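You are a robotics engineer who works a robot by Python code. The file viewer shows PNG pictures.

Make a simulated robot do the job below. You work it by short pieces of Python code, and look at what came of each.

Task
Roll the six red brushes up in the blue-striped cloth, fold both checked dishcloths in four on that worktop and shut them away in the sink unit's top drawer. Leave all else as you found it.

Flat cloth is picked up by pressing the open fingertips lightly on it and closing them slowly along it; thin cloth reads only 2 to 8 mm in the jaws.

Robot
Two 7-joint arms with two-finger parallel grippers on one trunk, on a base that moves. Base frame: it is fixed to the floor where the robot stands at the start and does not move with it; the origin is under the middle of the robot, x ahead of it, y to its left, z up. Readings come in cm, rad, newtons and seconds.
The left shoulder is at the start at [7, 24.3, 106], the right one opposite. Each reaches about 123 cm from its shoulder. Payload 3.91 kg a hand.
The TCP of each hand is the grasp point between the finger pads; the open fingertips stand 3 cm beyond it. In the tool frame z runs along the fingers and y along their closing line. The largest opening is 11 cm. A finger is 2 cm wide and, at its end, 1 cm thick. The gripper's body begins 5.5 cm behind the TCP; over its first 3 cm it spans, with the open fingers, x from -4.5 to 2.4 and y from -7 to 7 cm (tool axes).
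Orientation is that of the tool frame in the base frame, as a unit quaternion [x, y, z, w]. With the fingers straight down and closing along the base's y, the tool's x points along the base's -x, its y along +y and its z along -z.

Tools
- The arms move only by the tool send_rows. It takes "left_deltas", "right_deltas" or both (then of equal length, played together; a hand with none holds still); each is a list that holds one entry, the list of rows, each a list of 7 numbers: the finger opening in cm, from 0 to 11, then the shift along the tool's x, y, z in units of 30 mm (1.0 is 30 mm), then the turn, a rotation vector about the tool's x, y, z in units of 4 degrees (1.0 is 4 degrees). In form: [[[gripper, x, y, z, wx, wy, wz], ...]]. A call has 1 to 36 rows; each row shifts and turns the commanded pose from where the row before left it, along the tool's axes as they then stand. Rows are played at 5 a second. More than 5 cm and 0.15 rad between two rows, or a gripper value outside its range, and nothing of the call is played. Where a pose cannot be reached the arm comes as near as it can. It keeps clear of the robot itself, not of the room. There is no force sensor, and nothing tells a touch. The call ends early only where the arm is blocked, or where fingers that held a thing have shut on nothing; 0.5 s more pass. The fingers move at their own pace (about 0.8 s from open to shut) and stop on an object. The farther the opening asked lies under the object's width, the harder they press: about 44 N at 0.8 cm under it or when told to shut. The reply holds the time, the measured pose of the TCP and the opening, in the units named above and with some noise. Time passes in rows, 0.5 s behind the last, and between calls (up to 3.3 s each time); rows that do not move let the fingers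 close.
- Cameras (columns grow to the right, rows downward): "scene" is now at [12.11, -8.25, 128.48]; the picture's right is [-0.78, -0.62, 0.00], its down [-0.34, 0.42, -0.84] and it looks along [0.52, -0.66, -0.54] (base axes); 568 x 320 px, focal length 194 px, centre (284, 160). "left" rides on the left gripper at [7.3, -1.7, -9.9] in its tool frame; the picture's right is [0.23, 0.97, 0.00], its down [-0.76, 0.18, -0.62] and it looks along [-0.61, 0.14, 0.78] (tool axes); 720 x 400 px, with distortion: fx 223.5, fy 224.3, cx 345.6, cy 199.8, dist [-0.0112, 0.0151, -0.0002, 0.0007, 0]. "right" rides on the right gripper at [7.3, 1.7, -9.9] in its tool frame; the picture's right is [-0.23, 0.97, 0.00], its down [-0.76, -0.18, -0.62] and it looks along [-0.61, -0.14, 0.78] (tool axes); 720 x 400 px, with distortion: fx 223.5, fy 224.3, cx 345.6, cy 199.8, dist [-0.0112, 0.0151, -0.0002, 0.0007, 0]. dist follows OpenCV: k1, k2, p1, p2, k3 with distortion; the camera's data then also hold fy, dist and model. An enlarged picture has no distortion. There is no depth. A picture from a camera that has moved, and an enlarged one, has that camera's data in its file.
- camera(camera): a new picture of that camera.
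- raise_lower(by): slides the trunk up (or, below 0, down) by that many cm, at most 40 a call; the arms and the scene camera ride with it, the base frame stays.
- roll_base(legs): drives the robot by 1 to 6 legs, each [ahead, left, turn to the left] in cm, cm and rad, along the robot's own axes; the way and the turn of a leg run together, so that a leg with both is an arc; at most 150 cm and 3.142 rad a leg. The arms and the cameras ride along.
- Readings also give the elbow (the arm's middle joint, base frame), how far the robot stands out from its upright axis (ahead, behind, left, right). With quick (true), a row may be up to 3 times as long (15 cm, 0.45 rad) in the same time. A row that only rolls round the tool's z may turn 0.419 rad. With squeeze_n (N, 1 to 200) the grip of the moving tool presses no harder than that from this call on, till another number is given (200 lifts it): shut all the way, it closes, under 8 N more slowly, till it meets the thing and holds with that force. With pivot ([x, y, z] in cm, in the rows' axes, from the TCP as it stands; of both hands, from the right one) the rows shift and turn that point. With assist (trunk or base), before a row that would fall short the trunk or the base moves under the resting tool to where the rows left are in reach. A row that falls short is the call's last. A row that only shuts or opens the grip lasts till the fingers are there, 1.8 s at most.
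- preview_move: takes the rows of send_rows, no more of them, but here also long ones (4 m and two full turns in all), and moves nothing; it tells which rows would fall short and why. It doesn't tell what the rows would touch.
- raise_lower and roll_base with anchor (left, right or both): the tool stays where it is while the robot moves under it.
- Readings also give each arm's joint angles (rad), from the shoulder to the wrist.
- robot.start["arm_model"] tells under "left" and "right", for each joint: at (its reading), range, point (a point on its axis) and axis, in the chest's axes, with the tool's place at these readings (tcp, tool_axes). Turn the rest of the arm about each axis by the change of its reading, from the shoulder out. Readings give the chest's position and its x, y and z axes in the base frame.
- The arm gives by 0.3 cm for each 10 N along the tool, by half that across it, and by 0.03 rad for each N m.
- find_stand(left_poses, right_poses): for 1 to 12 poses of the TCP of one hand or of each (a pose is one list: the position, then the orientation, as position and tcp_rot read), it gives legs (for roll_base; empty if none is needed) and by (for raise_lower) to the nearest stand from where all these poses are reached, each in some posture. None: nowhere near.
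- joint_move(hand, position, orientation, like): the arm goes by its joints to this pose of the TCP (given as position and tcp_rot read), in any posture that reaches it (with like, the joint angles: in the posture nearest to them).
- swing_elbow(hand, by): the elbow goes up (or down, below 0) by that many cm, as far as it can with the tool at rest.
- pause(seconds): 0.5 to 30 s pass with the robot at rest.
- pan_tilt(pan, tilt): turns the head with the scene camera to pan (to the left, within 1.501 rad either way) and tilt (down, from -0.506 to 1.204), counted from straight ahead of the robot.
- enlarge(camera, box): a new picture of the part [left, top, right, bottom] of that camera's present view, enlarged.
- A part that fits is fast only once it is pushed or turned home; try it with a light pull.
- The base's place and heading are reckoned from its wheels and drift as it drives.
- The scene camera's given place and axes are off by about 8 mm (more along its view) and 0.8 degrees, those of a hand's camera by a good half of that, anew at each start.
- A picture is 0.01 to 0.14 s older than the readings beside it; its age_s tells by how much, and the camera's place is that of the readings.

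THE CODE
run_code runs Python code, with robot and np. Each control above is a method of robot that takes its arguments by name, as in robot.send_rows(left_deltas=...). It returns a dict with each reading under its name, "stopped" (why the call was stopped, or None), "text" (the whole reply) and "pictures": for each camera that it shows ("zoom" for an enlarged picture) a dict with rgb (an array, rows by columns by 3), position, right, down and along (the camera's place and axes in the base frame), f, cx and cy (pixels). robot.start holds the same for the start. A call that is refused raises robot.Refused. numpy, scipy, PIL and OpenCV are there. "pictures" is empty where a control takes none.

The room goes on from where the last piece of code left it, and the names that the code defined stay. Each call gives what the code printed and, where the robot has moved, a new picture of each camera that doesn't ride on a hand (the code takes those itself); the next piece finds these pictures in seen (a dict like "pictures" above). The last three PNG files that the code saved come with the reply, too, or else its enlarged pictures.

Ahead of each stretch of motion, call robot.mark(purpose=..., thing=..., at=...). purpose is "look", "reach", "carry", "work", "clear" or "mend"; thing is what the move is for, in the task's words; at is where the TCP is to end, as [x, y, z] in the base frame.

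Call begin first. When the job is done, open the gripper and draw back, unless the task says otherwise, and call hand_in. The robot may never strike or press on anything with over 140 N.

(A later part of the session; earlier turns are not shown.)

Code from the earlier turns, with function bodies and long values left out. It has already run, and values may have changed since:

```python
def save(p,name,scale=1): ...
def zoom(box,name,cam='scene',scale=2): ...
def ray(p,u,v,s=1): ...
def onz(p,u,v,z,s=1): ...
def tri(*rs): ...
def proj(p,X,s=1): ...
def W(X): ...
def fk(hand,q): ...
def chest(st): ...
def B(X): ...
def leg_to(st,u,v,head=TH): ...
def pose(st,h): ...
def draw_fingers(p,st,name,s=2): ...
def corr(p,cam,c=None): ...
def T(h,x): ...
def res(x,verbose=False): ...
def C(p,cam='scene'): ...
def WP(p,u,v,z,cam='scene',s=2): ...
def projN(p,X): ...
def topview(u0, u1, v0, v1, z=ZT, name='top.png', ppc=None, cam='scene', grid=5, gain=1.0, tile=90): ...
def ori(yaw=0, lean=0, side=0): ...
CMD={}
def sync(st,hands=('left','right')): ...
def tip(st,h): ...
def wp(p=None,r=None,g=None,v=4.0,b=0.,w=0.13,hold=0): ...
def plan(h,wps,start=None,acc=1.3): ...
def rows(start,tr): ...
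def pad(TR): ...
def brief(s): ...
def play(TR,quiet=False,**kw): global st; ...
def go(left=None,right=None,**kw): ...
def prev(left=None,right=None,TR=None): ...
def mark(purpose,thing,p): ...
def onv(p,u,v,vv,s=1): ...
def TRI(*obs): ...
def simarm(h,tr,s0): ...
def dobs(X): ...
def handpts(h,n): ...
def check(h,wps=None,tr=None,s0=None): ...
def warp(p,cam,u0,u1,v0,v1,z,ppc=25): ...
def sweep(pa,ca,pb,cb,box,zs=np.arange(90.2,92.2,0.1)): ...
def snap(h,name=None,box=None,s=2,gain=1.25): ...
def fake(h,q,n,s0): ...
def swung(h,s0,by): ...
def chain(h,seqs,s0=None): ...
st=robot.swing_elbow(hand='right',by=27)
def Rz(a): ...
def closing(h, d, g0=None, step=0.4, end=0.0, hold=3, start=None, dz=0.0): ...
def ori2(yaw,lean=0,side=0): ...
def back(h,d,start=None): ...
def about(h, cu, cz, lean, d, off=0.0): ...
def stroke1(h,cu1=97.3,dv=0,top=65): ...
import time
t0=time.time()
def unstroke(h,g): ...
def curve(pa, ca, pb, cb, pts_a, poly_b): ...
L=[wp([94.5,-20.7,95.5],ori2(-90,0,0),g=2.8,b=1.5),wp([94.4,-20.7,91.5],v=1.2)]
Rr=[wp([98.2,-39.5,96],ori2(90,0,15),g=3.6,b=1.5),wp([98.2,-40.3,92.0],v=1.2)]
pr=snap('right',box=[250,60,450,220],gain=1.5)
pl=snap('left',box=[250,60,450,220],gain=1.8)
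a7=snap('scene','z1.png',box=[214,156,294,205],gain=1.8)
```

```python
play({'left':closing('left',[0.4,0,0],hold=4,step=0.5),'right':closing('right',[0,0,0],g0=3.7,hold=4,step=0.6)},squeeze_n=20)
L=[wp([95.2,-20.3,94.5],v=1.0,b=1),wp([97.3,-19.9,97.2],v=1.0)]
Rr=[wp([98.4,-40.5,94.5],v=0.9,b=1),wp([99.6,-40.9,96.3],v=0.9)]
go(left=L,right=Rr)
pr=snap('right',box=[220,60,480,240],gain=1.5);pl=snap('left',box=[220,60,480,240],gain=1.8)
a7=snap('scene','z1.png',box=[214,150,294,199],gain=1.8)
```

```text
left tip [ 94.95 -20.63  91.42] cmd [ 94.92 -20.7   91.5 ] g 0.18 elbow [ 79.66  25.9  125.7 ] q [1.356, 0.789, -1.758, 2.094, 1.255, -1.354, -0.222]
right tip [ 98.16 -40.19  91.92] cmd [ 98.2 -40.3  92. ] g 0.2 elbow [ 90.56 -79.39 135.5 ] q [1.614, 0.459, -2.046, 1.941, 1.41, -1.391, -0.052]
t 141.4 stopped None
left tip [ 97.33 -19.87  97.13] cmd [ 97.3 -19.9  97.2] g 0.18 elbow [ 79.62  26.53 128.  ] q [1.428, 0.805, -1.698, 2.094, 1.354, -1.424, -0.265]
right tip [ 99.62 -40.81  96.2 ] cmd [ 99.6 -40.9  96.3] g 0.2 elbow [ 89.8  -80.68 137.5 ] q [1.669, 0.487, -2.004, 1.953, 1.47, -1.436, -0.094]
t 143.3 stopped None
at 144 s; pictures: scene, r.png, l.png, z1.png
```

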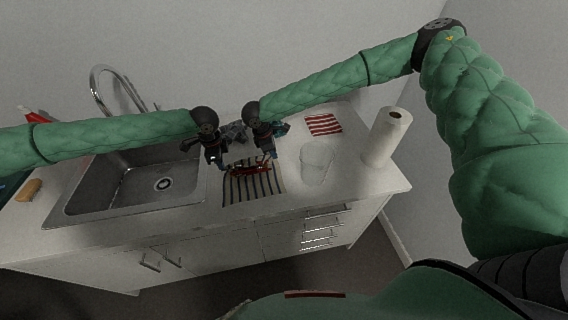

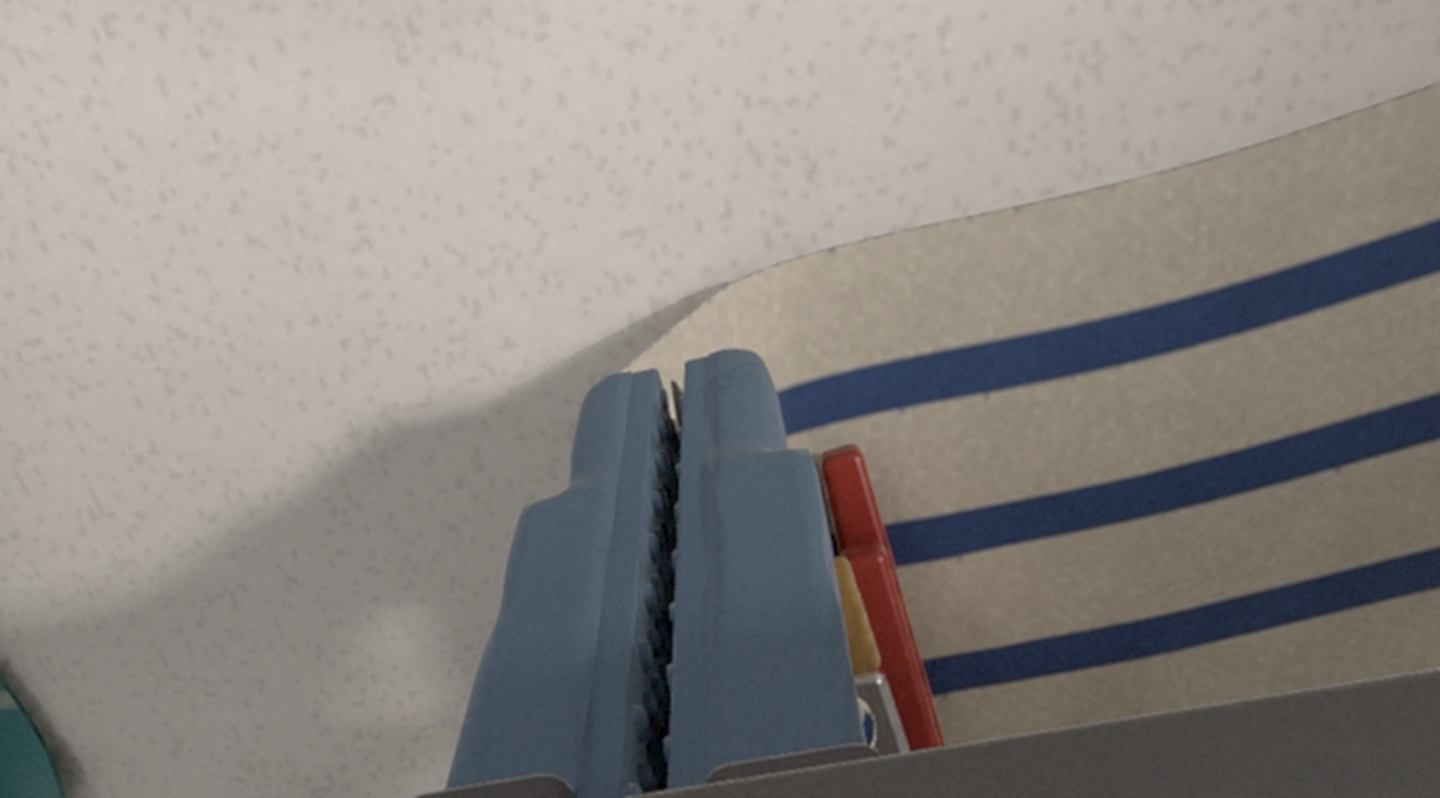

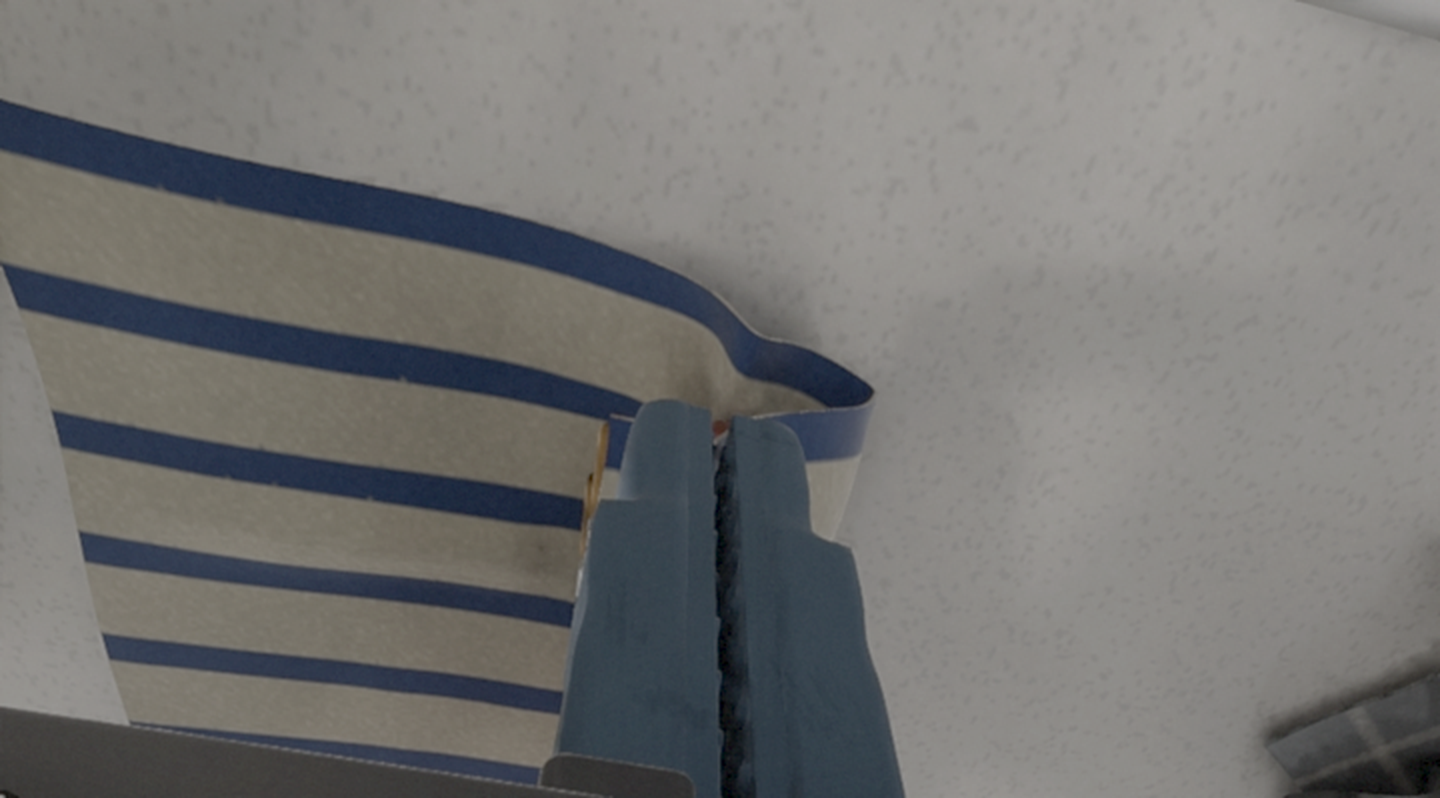

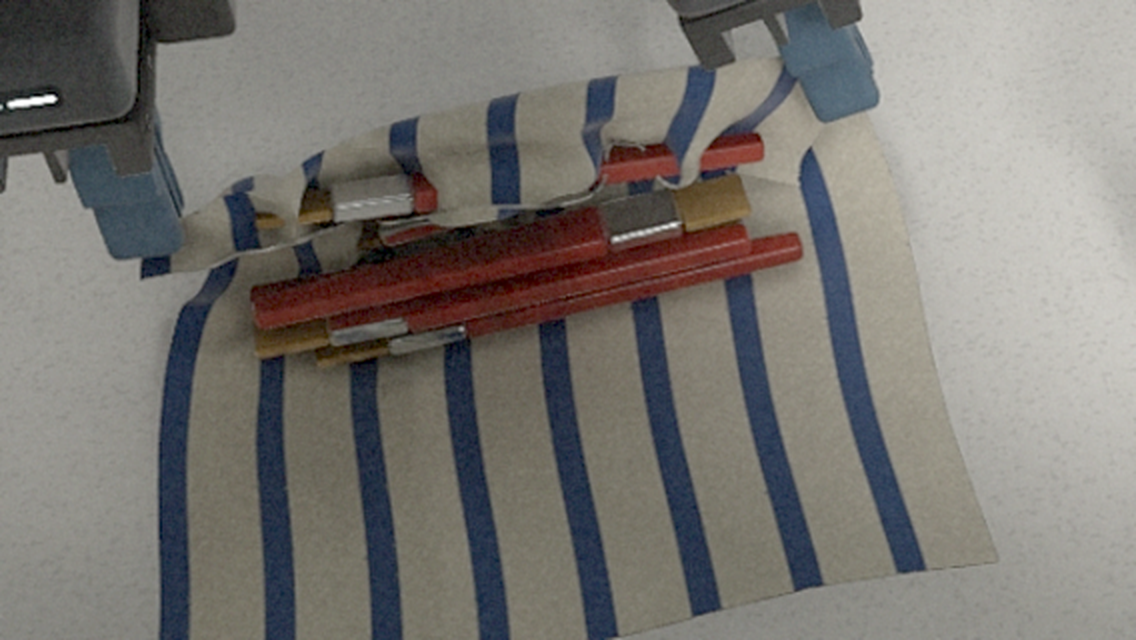

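```python
L=[wp([100.5,-19.8,98.3],v=1.3,b=1.5),wp([104.5,-19.6,97],v=1.3,b=1.5),wp([107.5,-19.5,94.3],v=1.3)]
Rr=[wp([102,-41.2,97.3],ori2(90,0,12),v=1.2,b=1.5),wp([105,-41.6,96.2],ori2(90,0,8),v=1.2,b=1.5),wp([107.3,-41.8,94],ori2(90,0,5),v=1.2)]
check('right',Rr)
go(left=L,right=Rr)
pr=snap('right',box=[220,60,540,240],gain=1.5);pl=snap('left',box=[170,60,480,240],gain=1.8)
a7=snap('scene','z1.png',box=[214,140,294,189],gain=1.8)
```

```text
right 8 rows; end elbow [ 89.26 -82.79 134.68] q [ 1.61  0.54 -1.95  1.8   1.49 -1.29 -0.3 ] maxerr 0.0001 {'hand-jug': 6.0}
left tip [107.61 -19.57  94.18] cmd [107.5 -19.5  94.3] g 0.18 elbow [ 82.43  23.16 127.2 ] q [1.419, 0.723, -1.702, 1.841, 1.384, -1.377, -0.433]
right tip [107.36 -41.72  93.89] cmd [107.3 -41.8  94. ] g 0.2 elbow [ 88.72 -83.3  134.6 ] q [1.607, 0.543, -1.955, 1.803, 1.478, -1.285, -0.29]
t 146.2 stopped None
at 146 s; pictures: scene, r.png, l.png, z1.png
```

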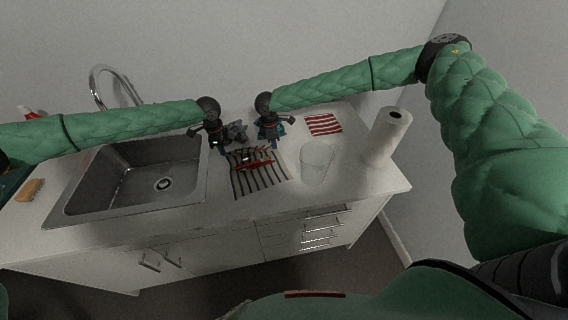

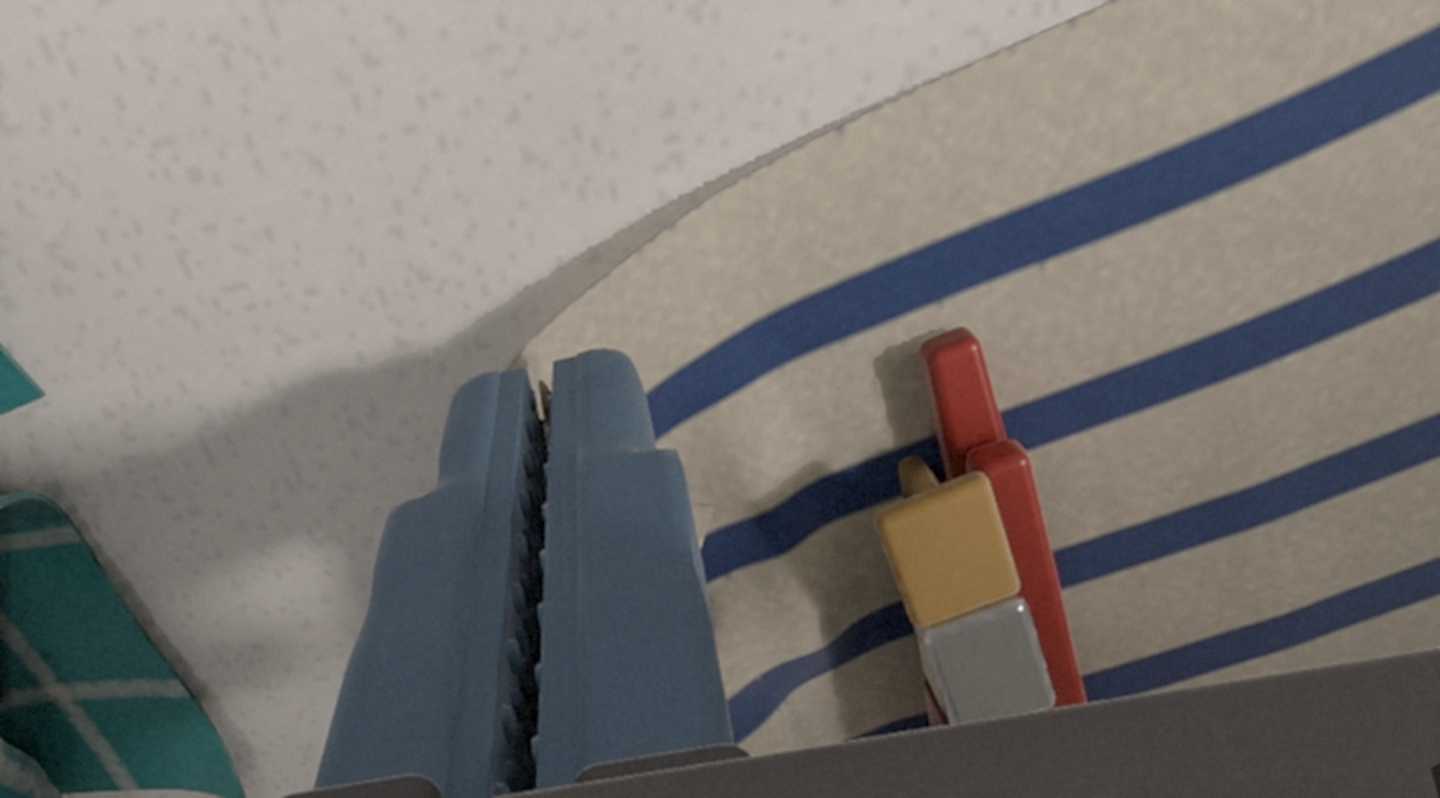

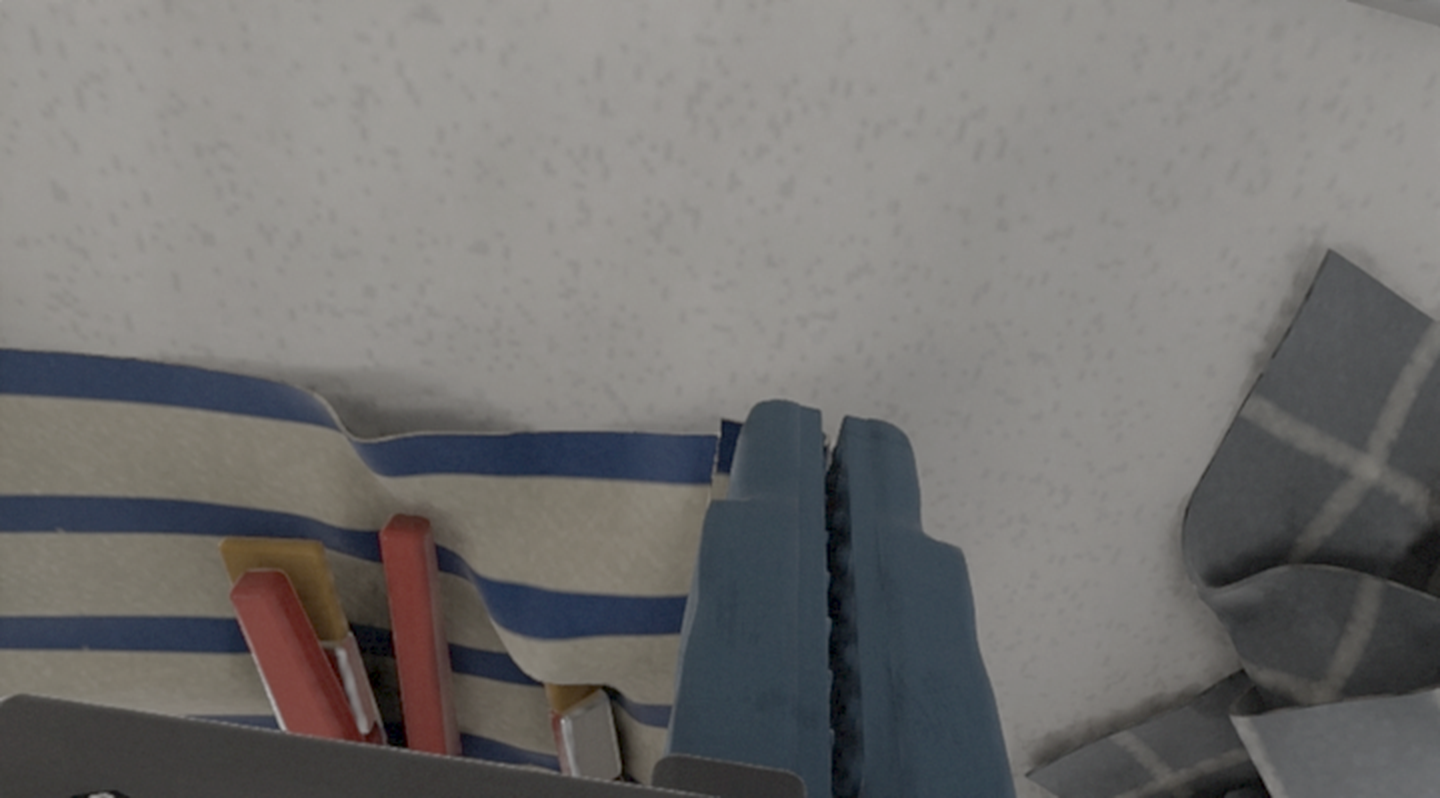

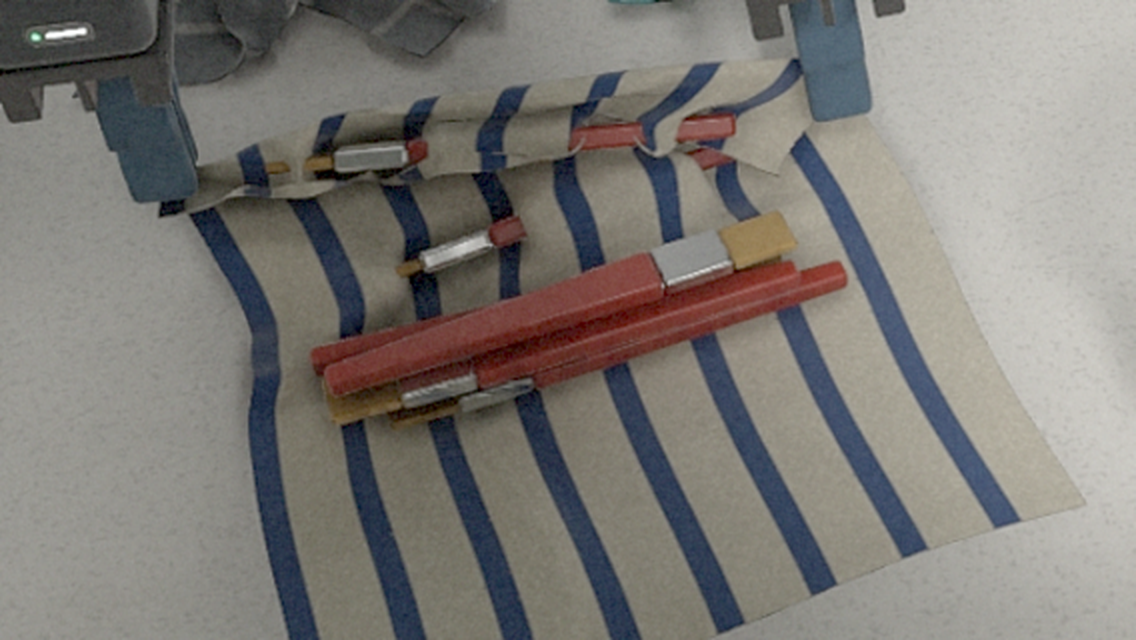

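```python
L=[wp([109.8,-19.3,92.8],v=1.0,b=1),wp([110.6,-19.2,91.7],v=1.0),wp(g=1.6,hold=3),wp([110.6,-19.2,95],v=1.5,b=2),wp([106,-23,98],g=2.6)]
Rr=[wp([107.6,-42.3,92.0],v=0.6)]
go(left=L,right=Rr)
pl=snap('left',box=[200,20,500,240],gain=1.8)
a7=snap('scene','z1.png',box=[214,140,294,189],gain=1.8)
```

```text
left tip [106.08 -23.1   97.87] cmd [106. -23.  98.] g 2.57 elbow [ 83.71  21.64 128.3 ] q [1.443, 0.688, -1.672, 1.883, 1.41, -1.426, -0.367]
right tip [107.62 -42.3   91.94] cmd [107.6 -42.3  92. ] g 0.2 elbow [ 88.78 -83.17 134.  ] q [1.595, 0.539, -1.979, 1.784, 1.466, -1.258, -0.297]
t 149.8 stopped None
at 150 s; pictures: scene, l.png, z1.png
```

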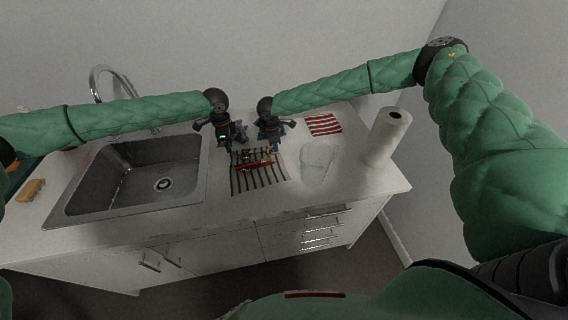

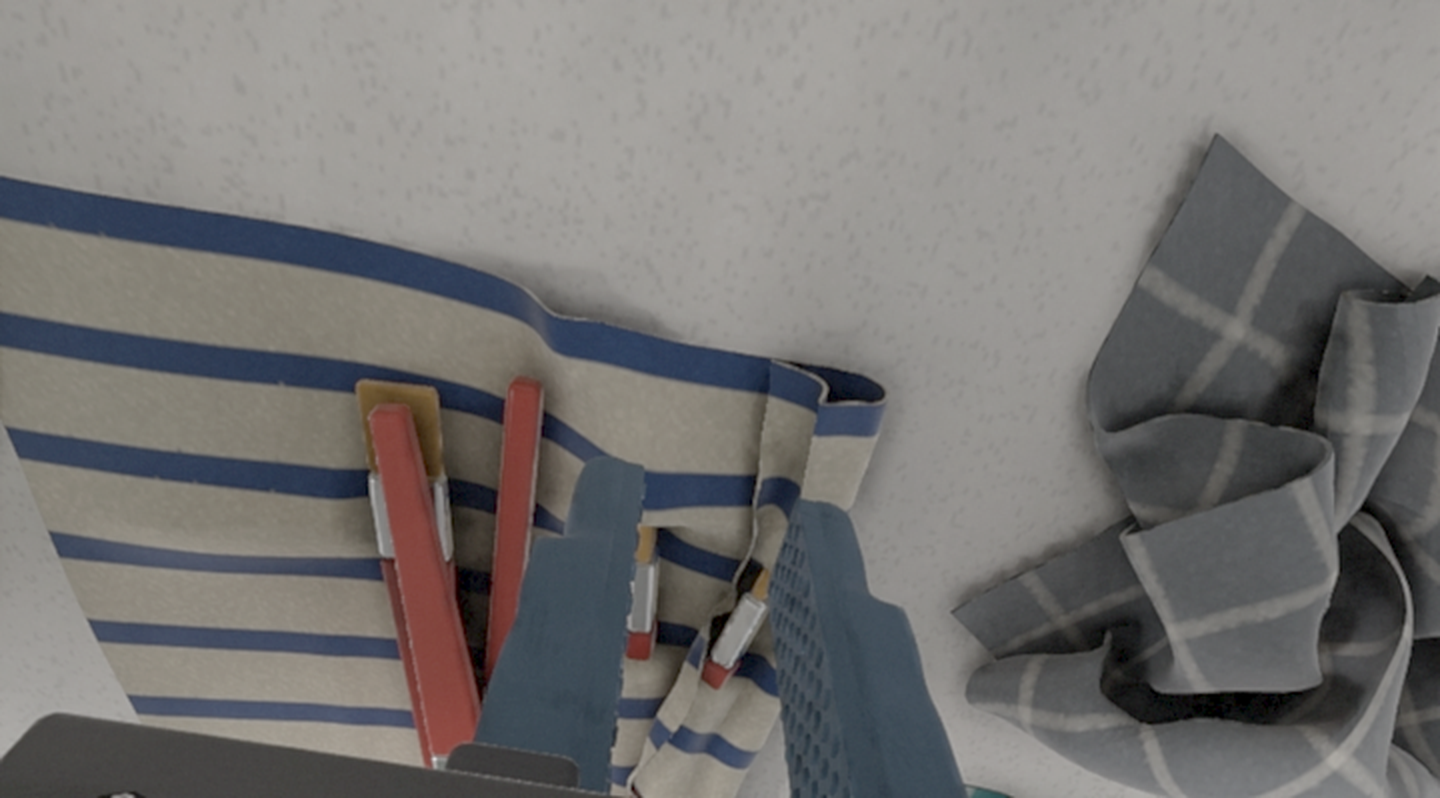

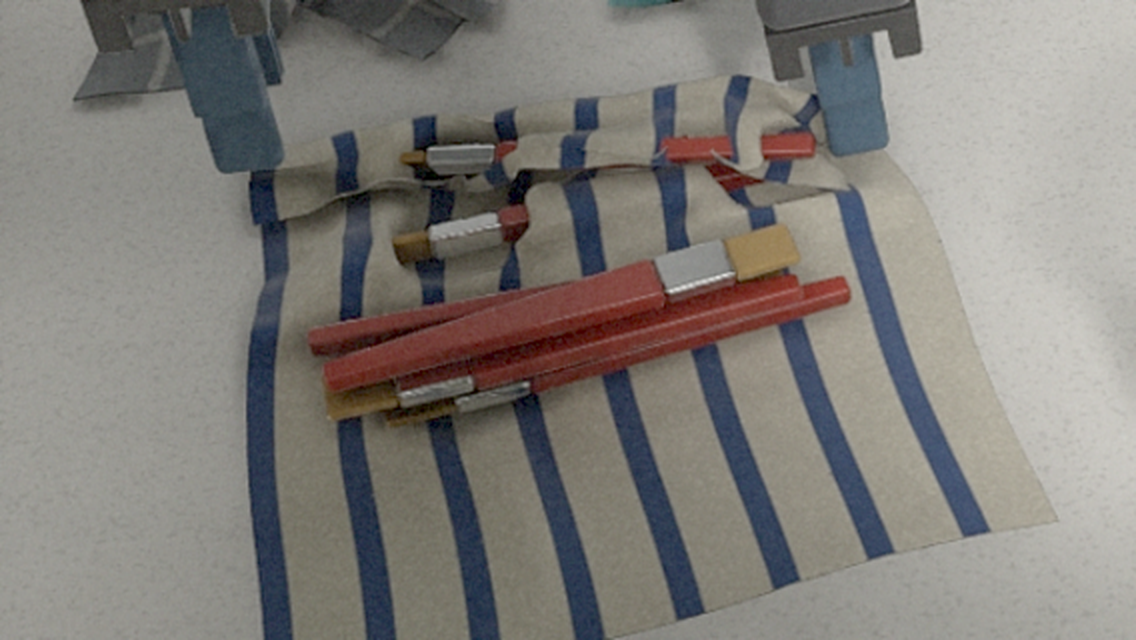

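```python
print('b2 ferrule L',TRI(('left',pl,757,600),('scene',a7,428,149)),'R',TRI(('left',pl,722,661),('scene',a7,493,147)))
print('b2 end',WP(a7,812,138,92.6))
print('b1 ferrule L',TRI(('left',pl,643,564),('scene',a7,430,226)),'R',TRI(('left',pl,641,630),('scene',a7,499,215)))
print('b1 end',WP(a7,745,172,92))
print('b3 end',TRI(('left',pl,524,386),('scene',a7,311,335)),'b5 end',TRI(('left',pl,390,412),('scene',a7,327,370)))
pr=snap('right',box=[220,60,540,240],gain=1.5)
a8=snap('scene','z1.png',box=[232,144,280,164],gain=1.8)
```

```text
b2 ferrule L (array([108.48, -27.86,  92.84]), [0.05, 0.05]) R (array([108.06, -30.03,  92.94]), [0.05, 0.05])
b2 end [106.84 -40.72  92.6 ]
b1 ferrule L (array([105.34, -27.7 ,  92.42]), [0.05, 0.05]) R (array([105.67, -29.99,  92.19]), [0.0, 0.0])
b1 end [106.26 -38.31  92.  ]
b3 end (array([101.75, -23.72,  92.02]), [0.01, 0.01]) b5 end (array([ 99.1 , -24.44,  93.32]), [0.01, 0.01])
at 150 s; pictures: r.png, z1.png
```

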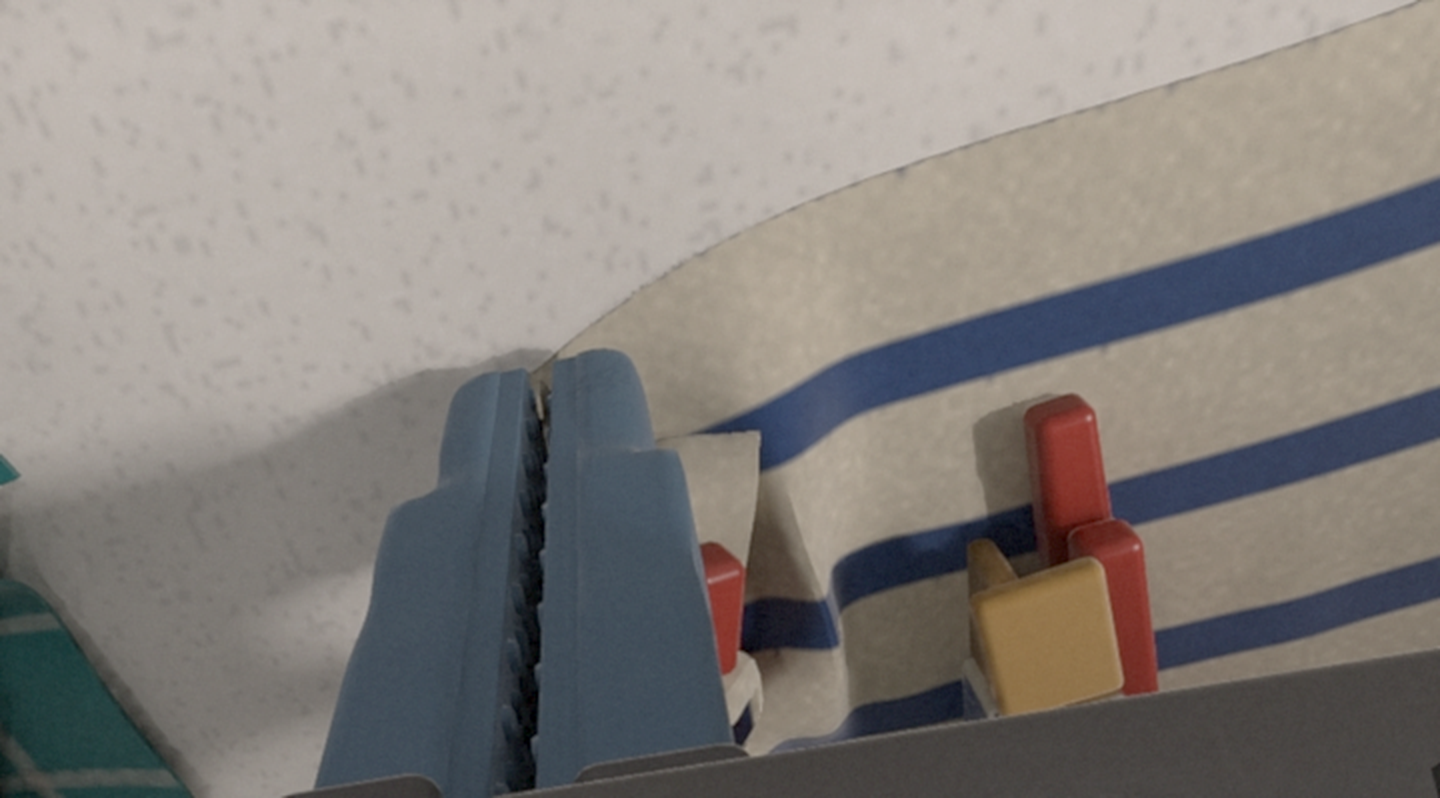

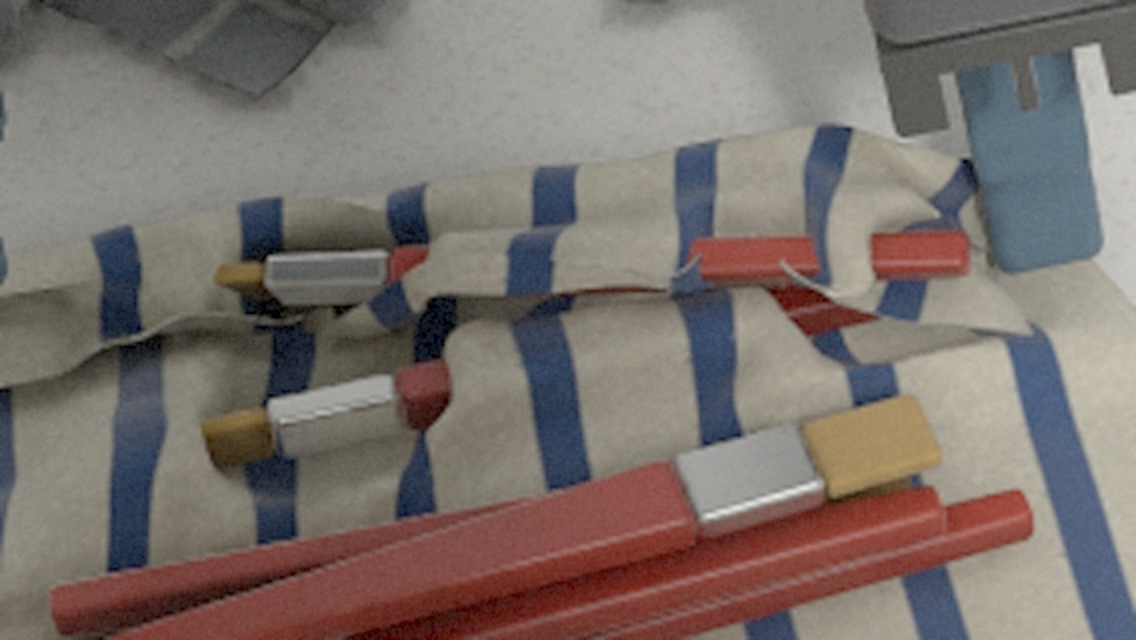

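```python
sync(st)
L=[wp([108.2,-28.7,95.5],ori2(-97,0,4),g=1.9,b=1.5),wp([108.25,-28.9,92.45],v=1.0)]
prev(left=L)
mark('mend','red brush',[108.25,-28.9,92.45])
go(left=L)
pl=snap('left',box=[280,90,420,210],gain=1.9)
go(left=[wp(g=0)],squeeze_n=30)
pl=snap('left','l2.png',box=[280,90,420,210],gain=1.9)
```

```text
7 rows; every row is in reach
left tip [108.22 -28.83  92.46] cmd [108.25 -28.9   92.45] g 1.87 elbow [ 86.1   17.21 124.8 ] q [1.377, 0.59, -1.679, 1.775, 1.382, -1.325, -0.492]
right tip [107.62 -42.34  91.94] cmd [107.62 -42.3   91.94] g 0.2 elbow [ 88.78 -83.17 134.  ] q [1.595, 0.539, -1.979, 1.785, 1.466, -1.26, -0.295]
t 152.2 stopped None
left tip [108.25 -28.83  92.53] cmd [108.25 -28.9   92.45] g 0.73 elbow [ 86.1   17.21 124.8 ] q [1.377, 0.59, -1.677, 1.773, 1.386, -1.326, -0.496]
right tip [107.61 -42.34  91.94] cmd [107.62 -42.3   91.94] g 0.2 elbow [ 88.78 -83.17 134.  ] q [1.595, 0.539, -1.979, 1.785, 1.466, -1.26, -0.295]
t 153.7 stopped None
at 154 s; pictures: scene, l.png, l2.png
```

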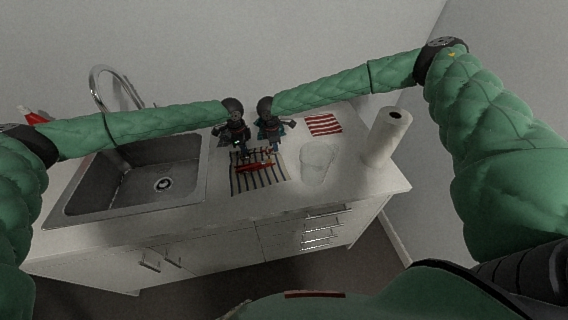

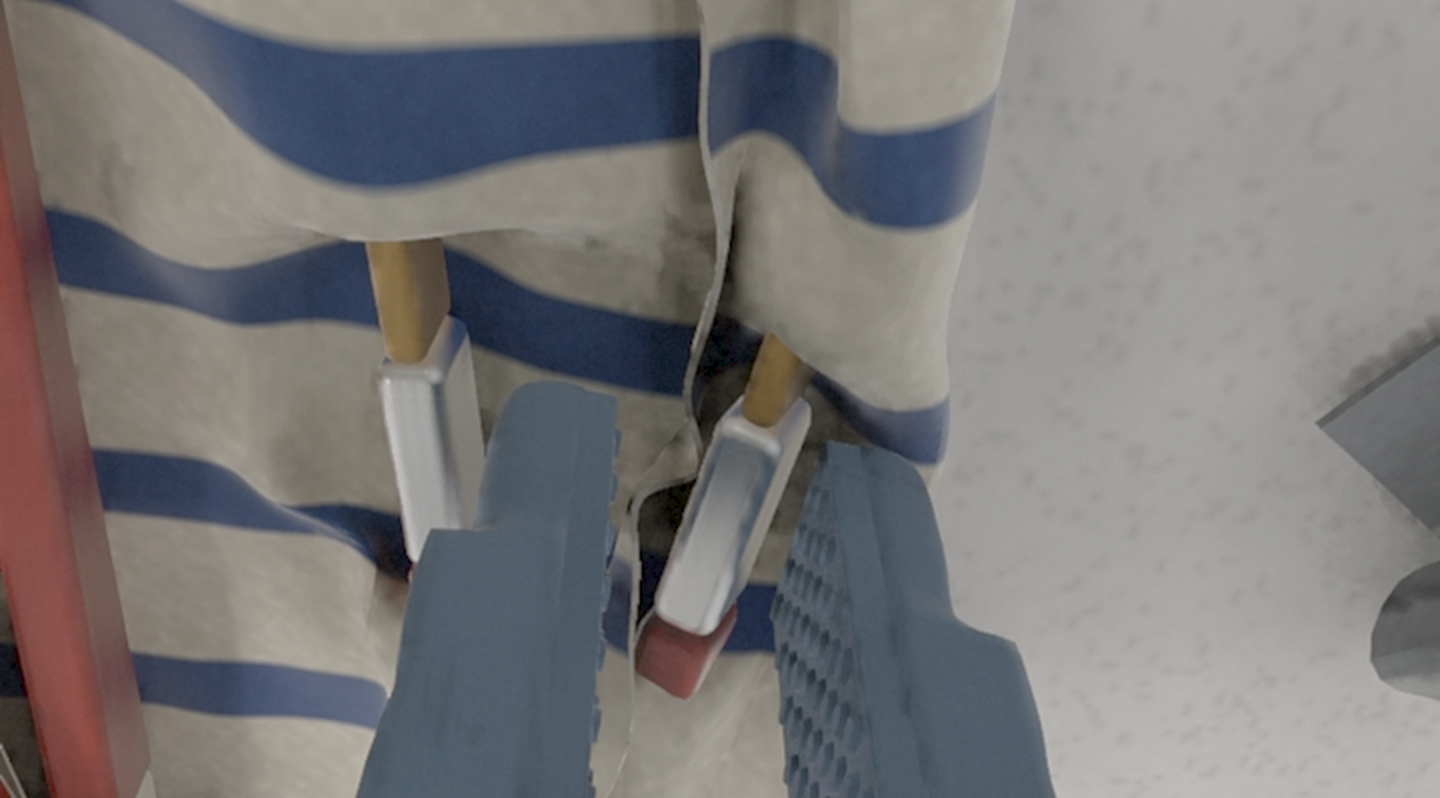

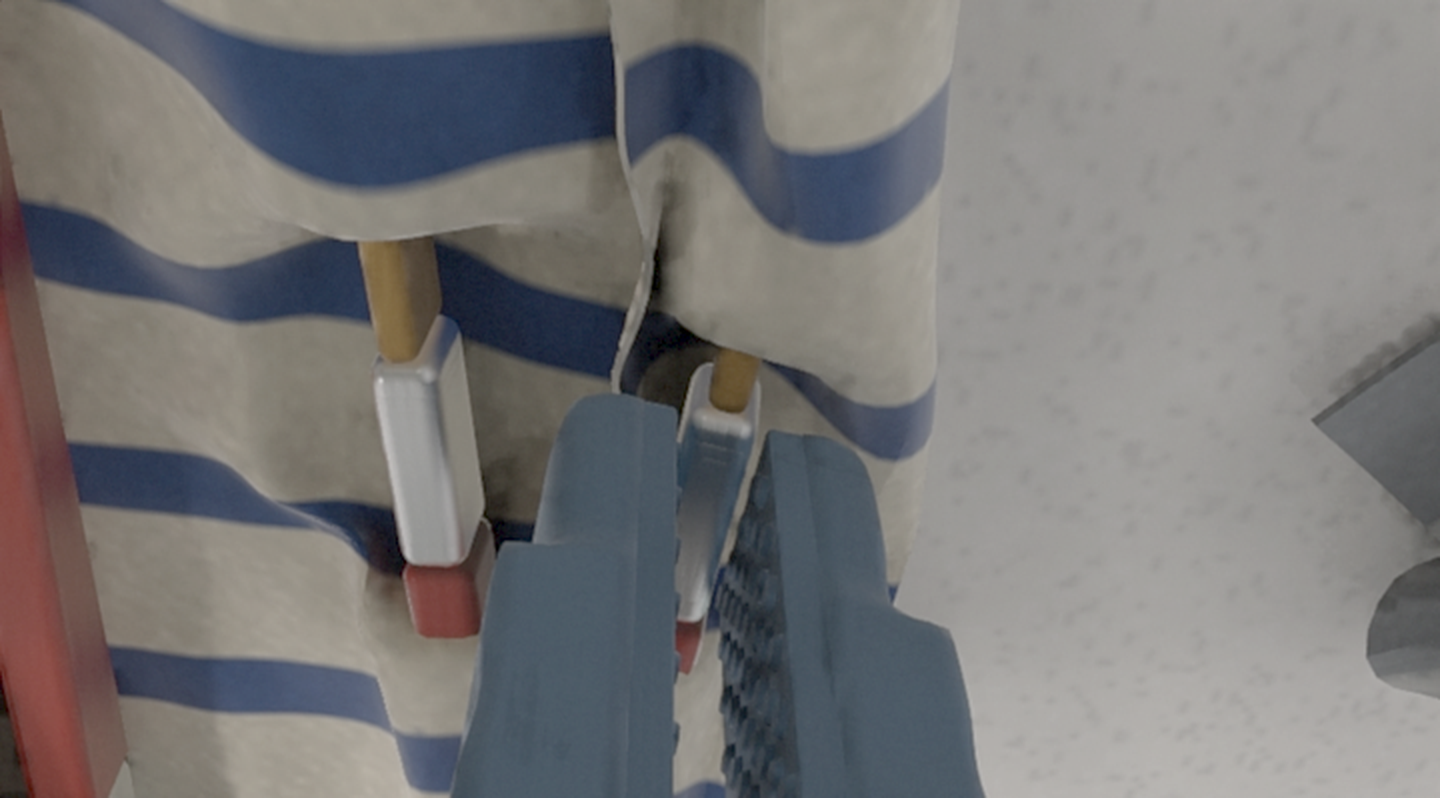

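```python
ax=np.array([0.12,0.99,0]); p0=CMD['left']['p'].copy()
go(left=[wp(p0+[0,0,3.2],v=0.8,b=1),wp(p0+[0,0,3.5]+ax*3,v=0.8)])
pl=snap('left',box=[220,20,480,240],gain=1.8)
a7=snap('scene','z1.png',box=[204,135,294,189],gain=1.8)
```

```text
left tip [108.58 -25.88  95.99] cmd [108.61 -25.93  95.95] g 0.73 elbow [ 84.88  19.62 126.8 ] q [1.415, 0.644, -1.662, 1.805, 1.426, -1.354, -0.525]
right tip [107.6  -42.25  92.  ] cmd [107.62 -42.3   91.94] g 0.2 elbow [ 88.78 -83.17 134.  ] q [1.595, 0.539, -1.977, 1.785, 1.468, -1.258, -0.297]
t 156.7 stopped None
at 157 s; pictures: scene, l.png, z1.png
```

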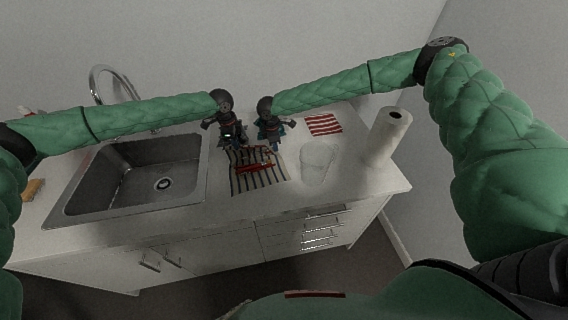

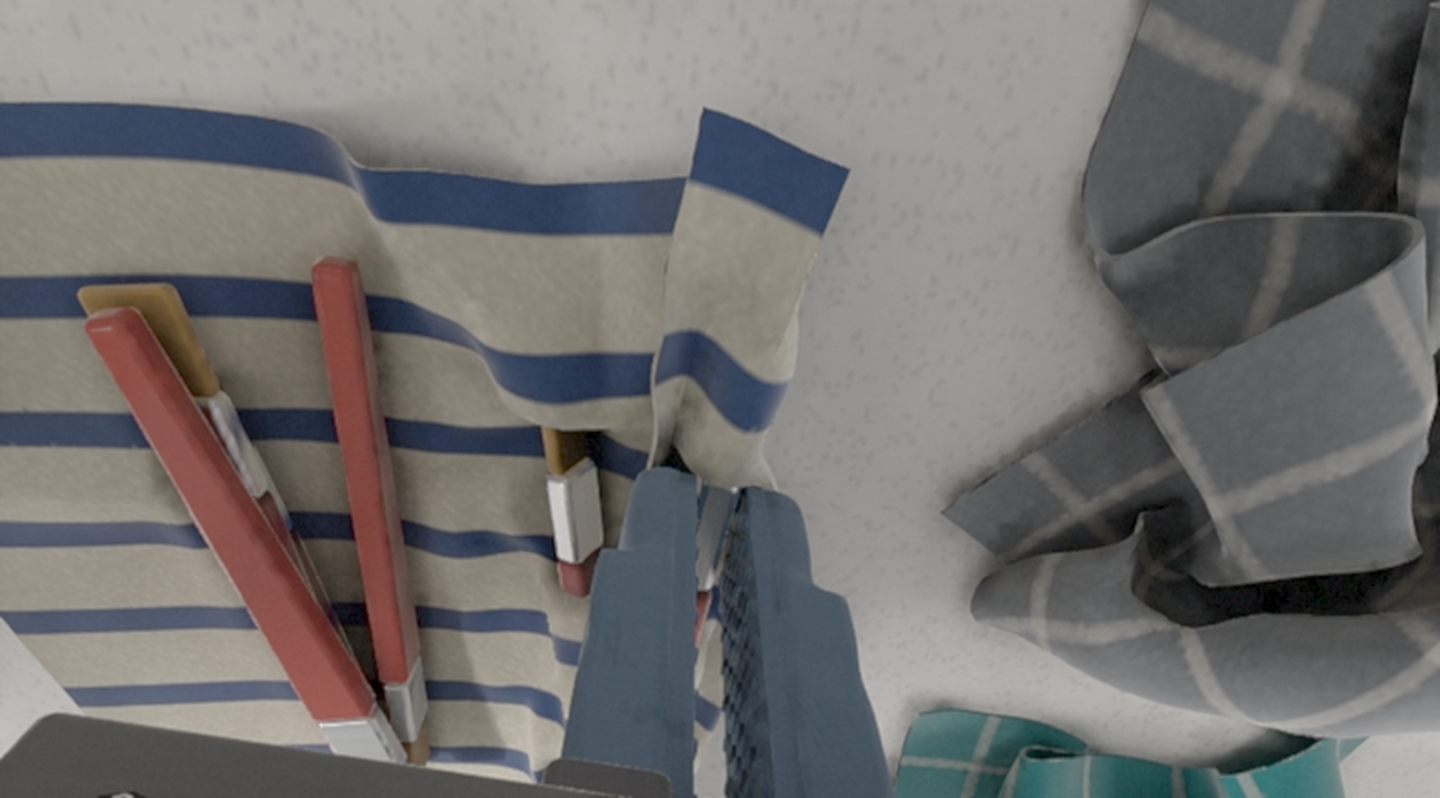

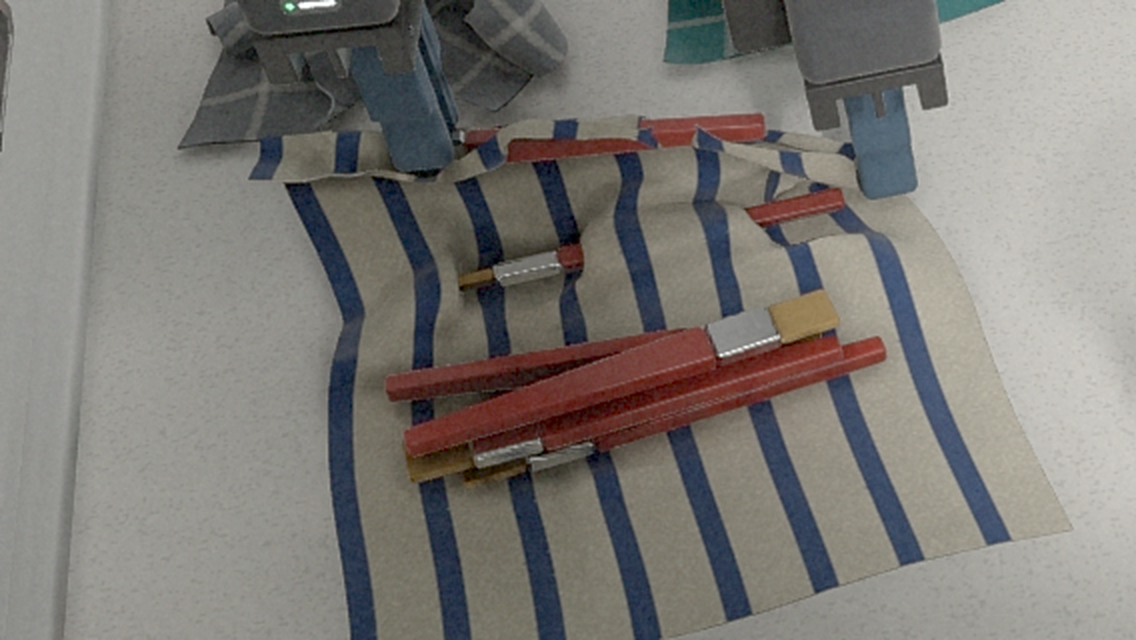

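```python
p0=CMD['left']['p'].copy()
go(left=[wp(p0+np.array([0.03,1,0.1])*5,v=0.6)])
pl=snap('left',box=[220,20,480,240],gain=1.8)
a7=snap('scene','z1.png',box=[204,135,294,189],gain=1.8)
```

```text
left tip [108.66 -21.57  96.34] cmd [108.76 -20.93  96.45] g 0.73 elbow [ 82.56  23.1  127.3 ] q [1.421, 0.721, -1.662, 1.826, 1.45, -1.328, -0.592]
right tip [107.61 -41.49  92.28] cmd [107.62 -42.3   91.94] g 0.18 elbow [ 88.78 -83.17 133.8 ] q [1.595, 0.539, -1.967, 1.789, 1.473, -1.246, -0.297]
t 162.7 stopped None
at 163 s; pictures: scene, l.png, z1.png
```

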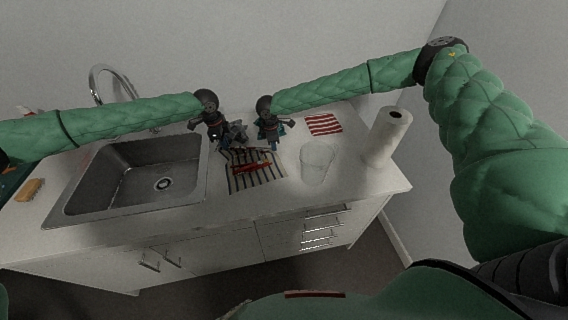

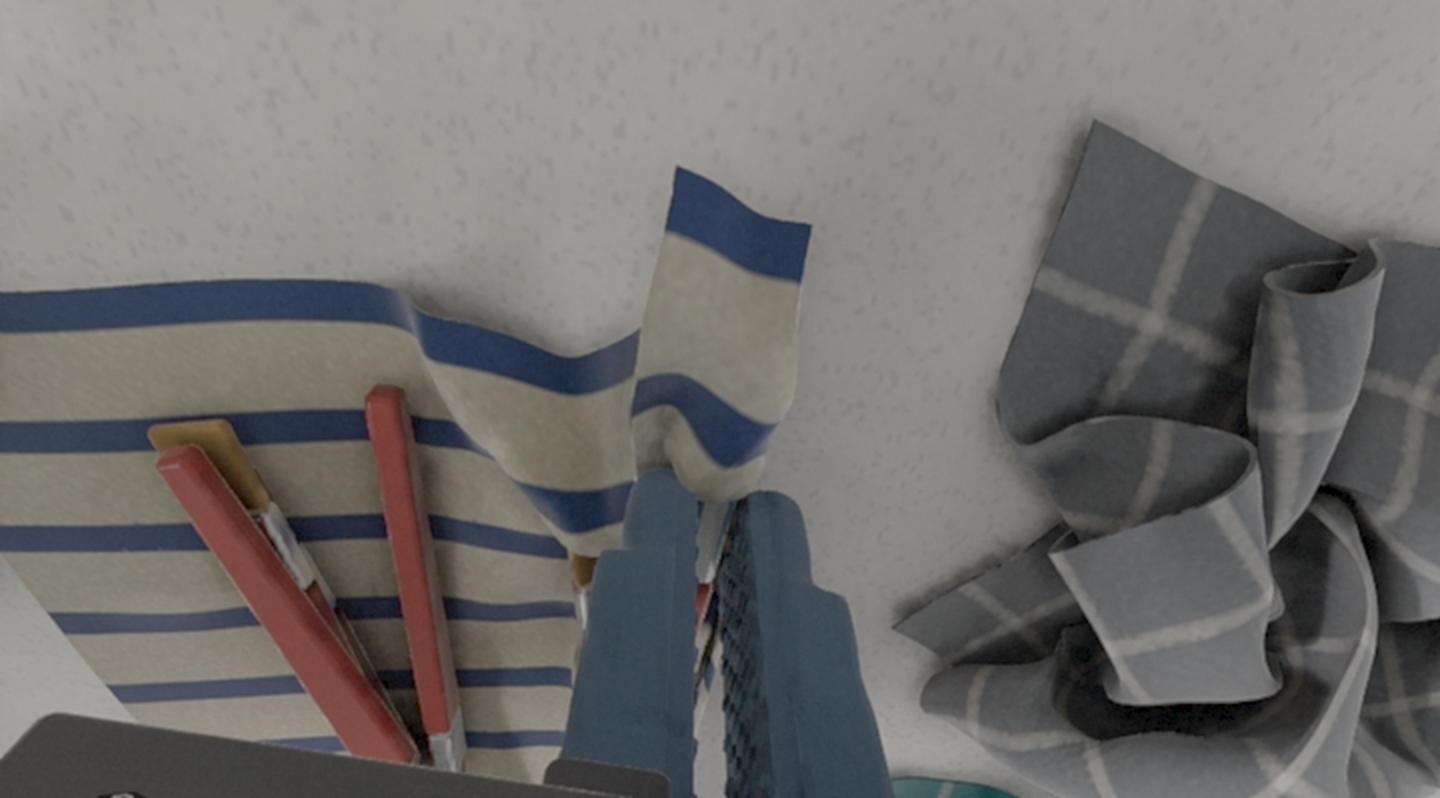

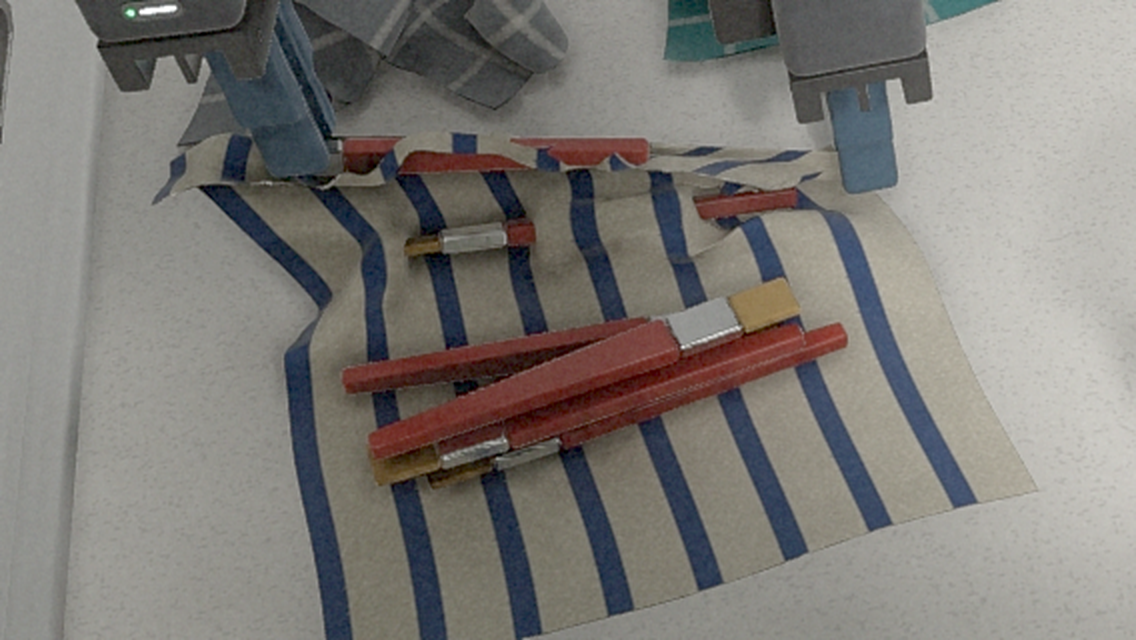

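```python
L=[wp([108.6,-25.5,96.0],v=1.2)]
Rr=[wp(hold=3),wp(g=1.8,hold=3),wp([107.6,-42.5,96],v=2,b=2),wp([107.3,-39.5,99.5],ori2(85,0,-5),g=2.2)]
check('right',Rr)
go(left=L,right=Rr)
pr=snap('right',box=[220,60,480,240],gain=1.5)
a7=snap('scene','z1.png',box=[204,130,294,184],gain=1.8)
```

```text
right 12 rows; end elbow [ 87.93 -85.34 135.92] q [ 1.63  0.6  -1.87  1.84  1.58 -1.21 -0.25] maxerr 0.0001 {'hand-jug': 7.2}
left tip [108.62 -25.37  96.07] cmd [108.6 -25.5  96. ] g 0.73 elbow [ 84.68  20.09 126.7 ] q [1.417, 0.653, -1.658, 1.808, 1.431, -1.356, -0.532]
right tip [107.36 -39.57  99.51] cmd [107.3 -39.5  99.5] g 2.18 elbow [ 87.24 -85.98 135.8 ] q [1.634, 0.6, -1.874, 1.847, 1.567, -1.21, -0.243]
t 169.5 stopped None
at 170 s; pictures: scene, r.png, z1.png
```

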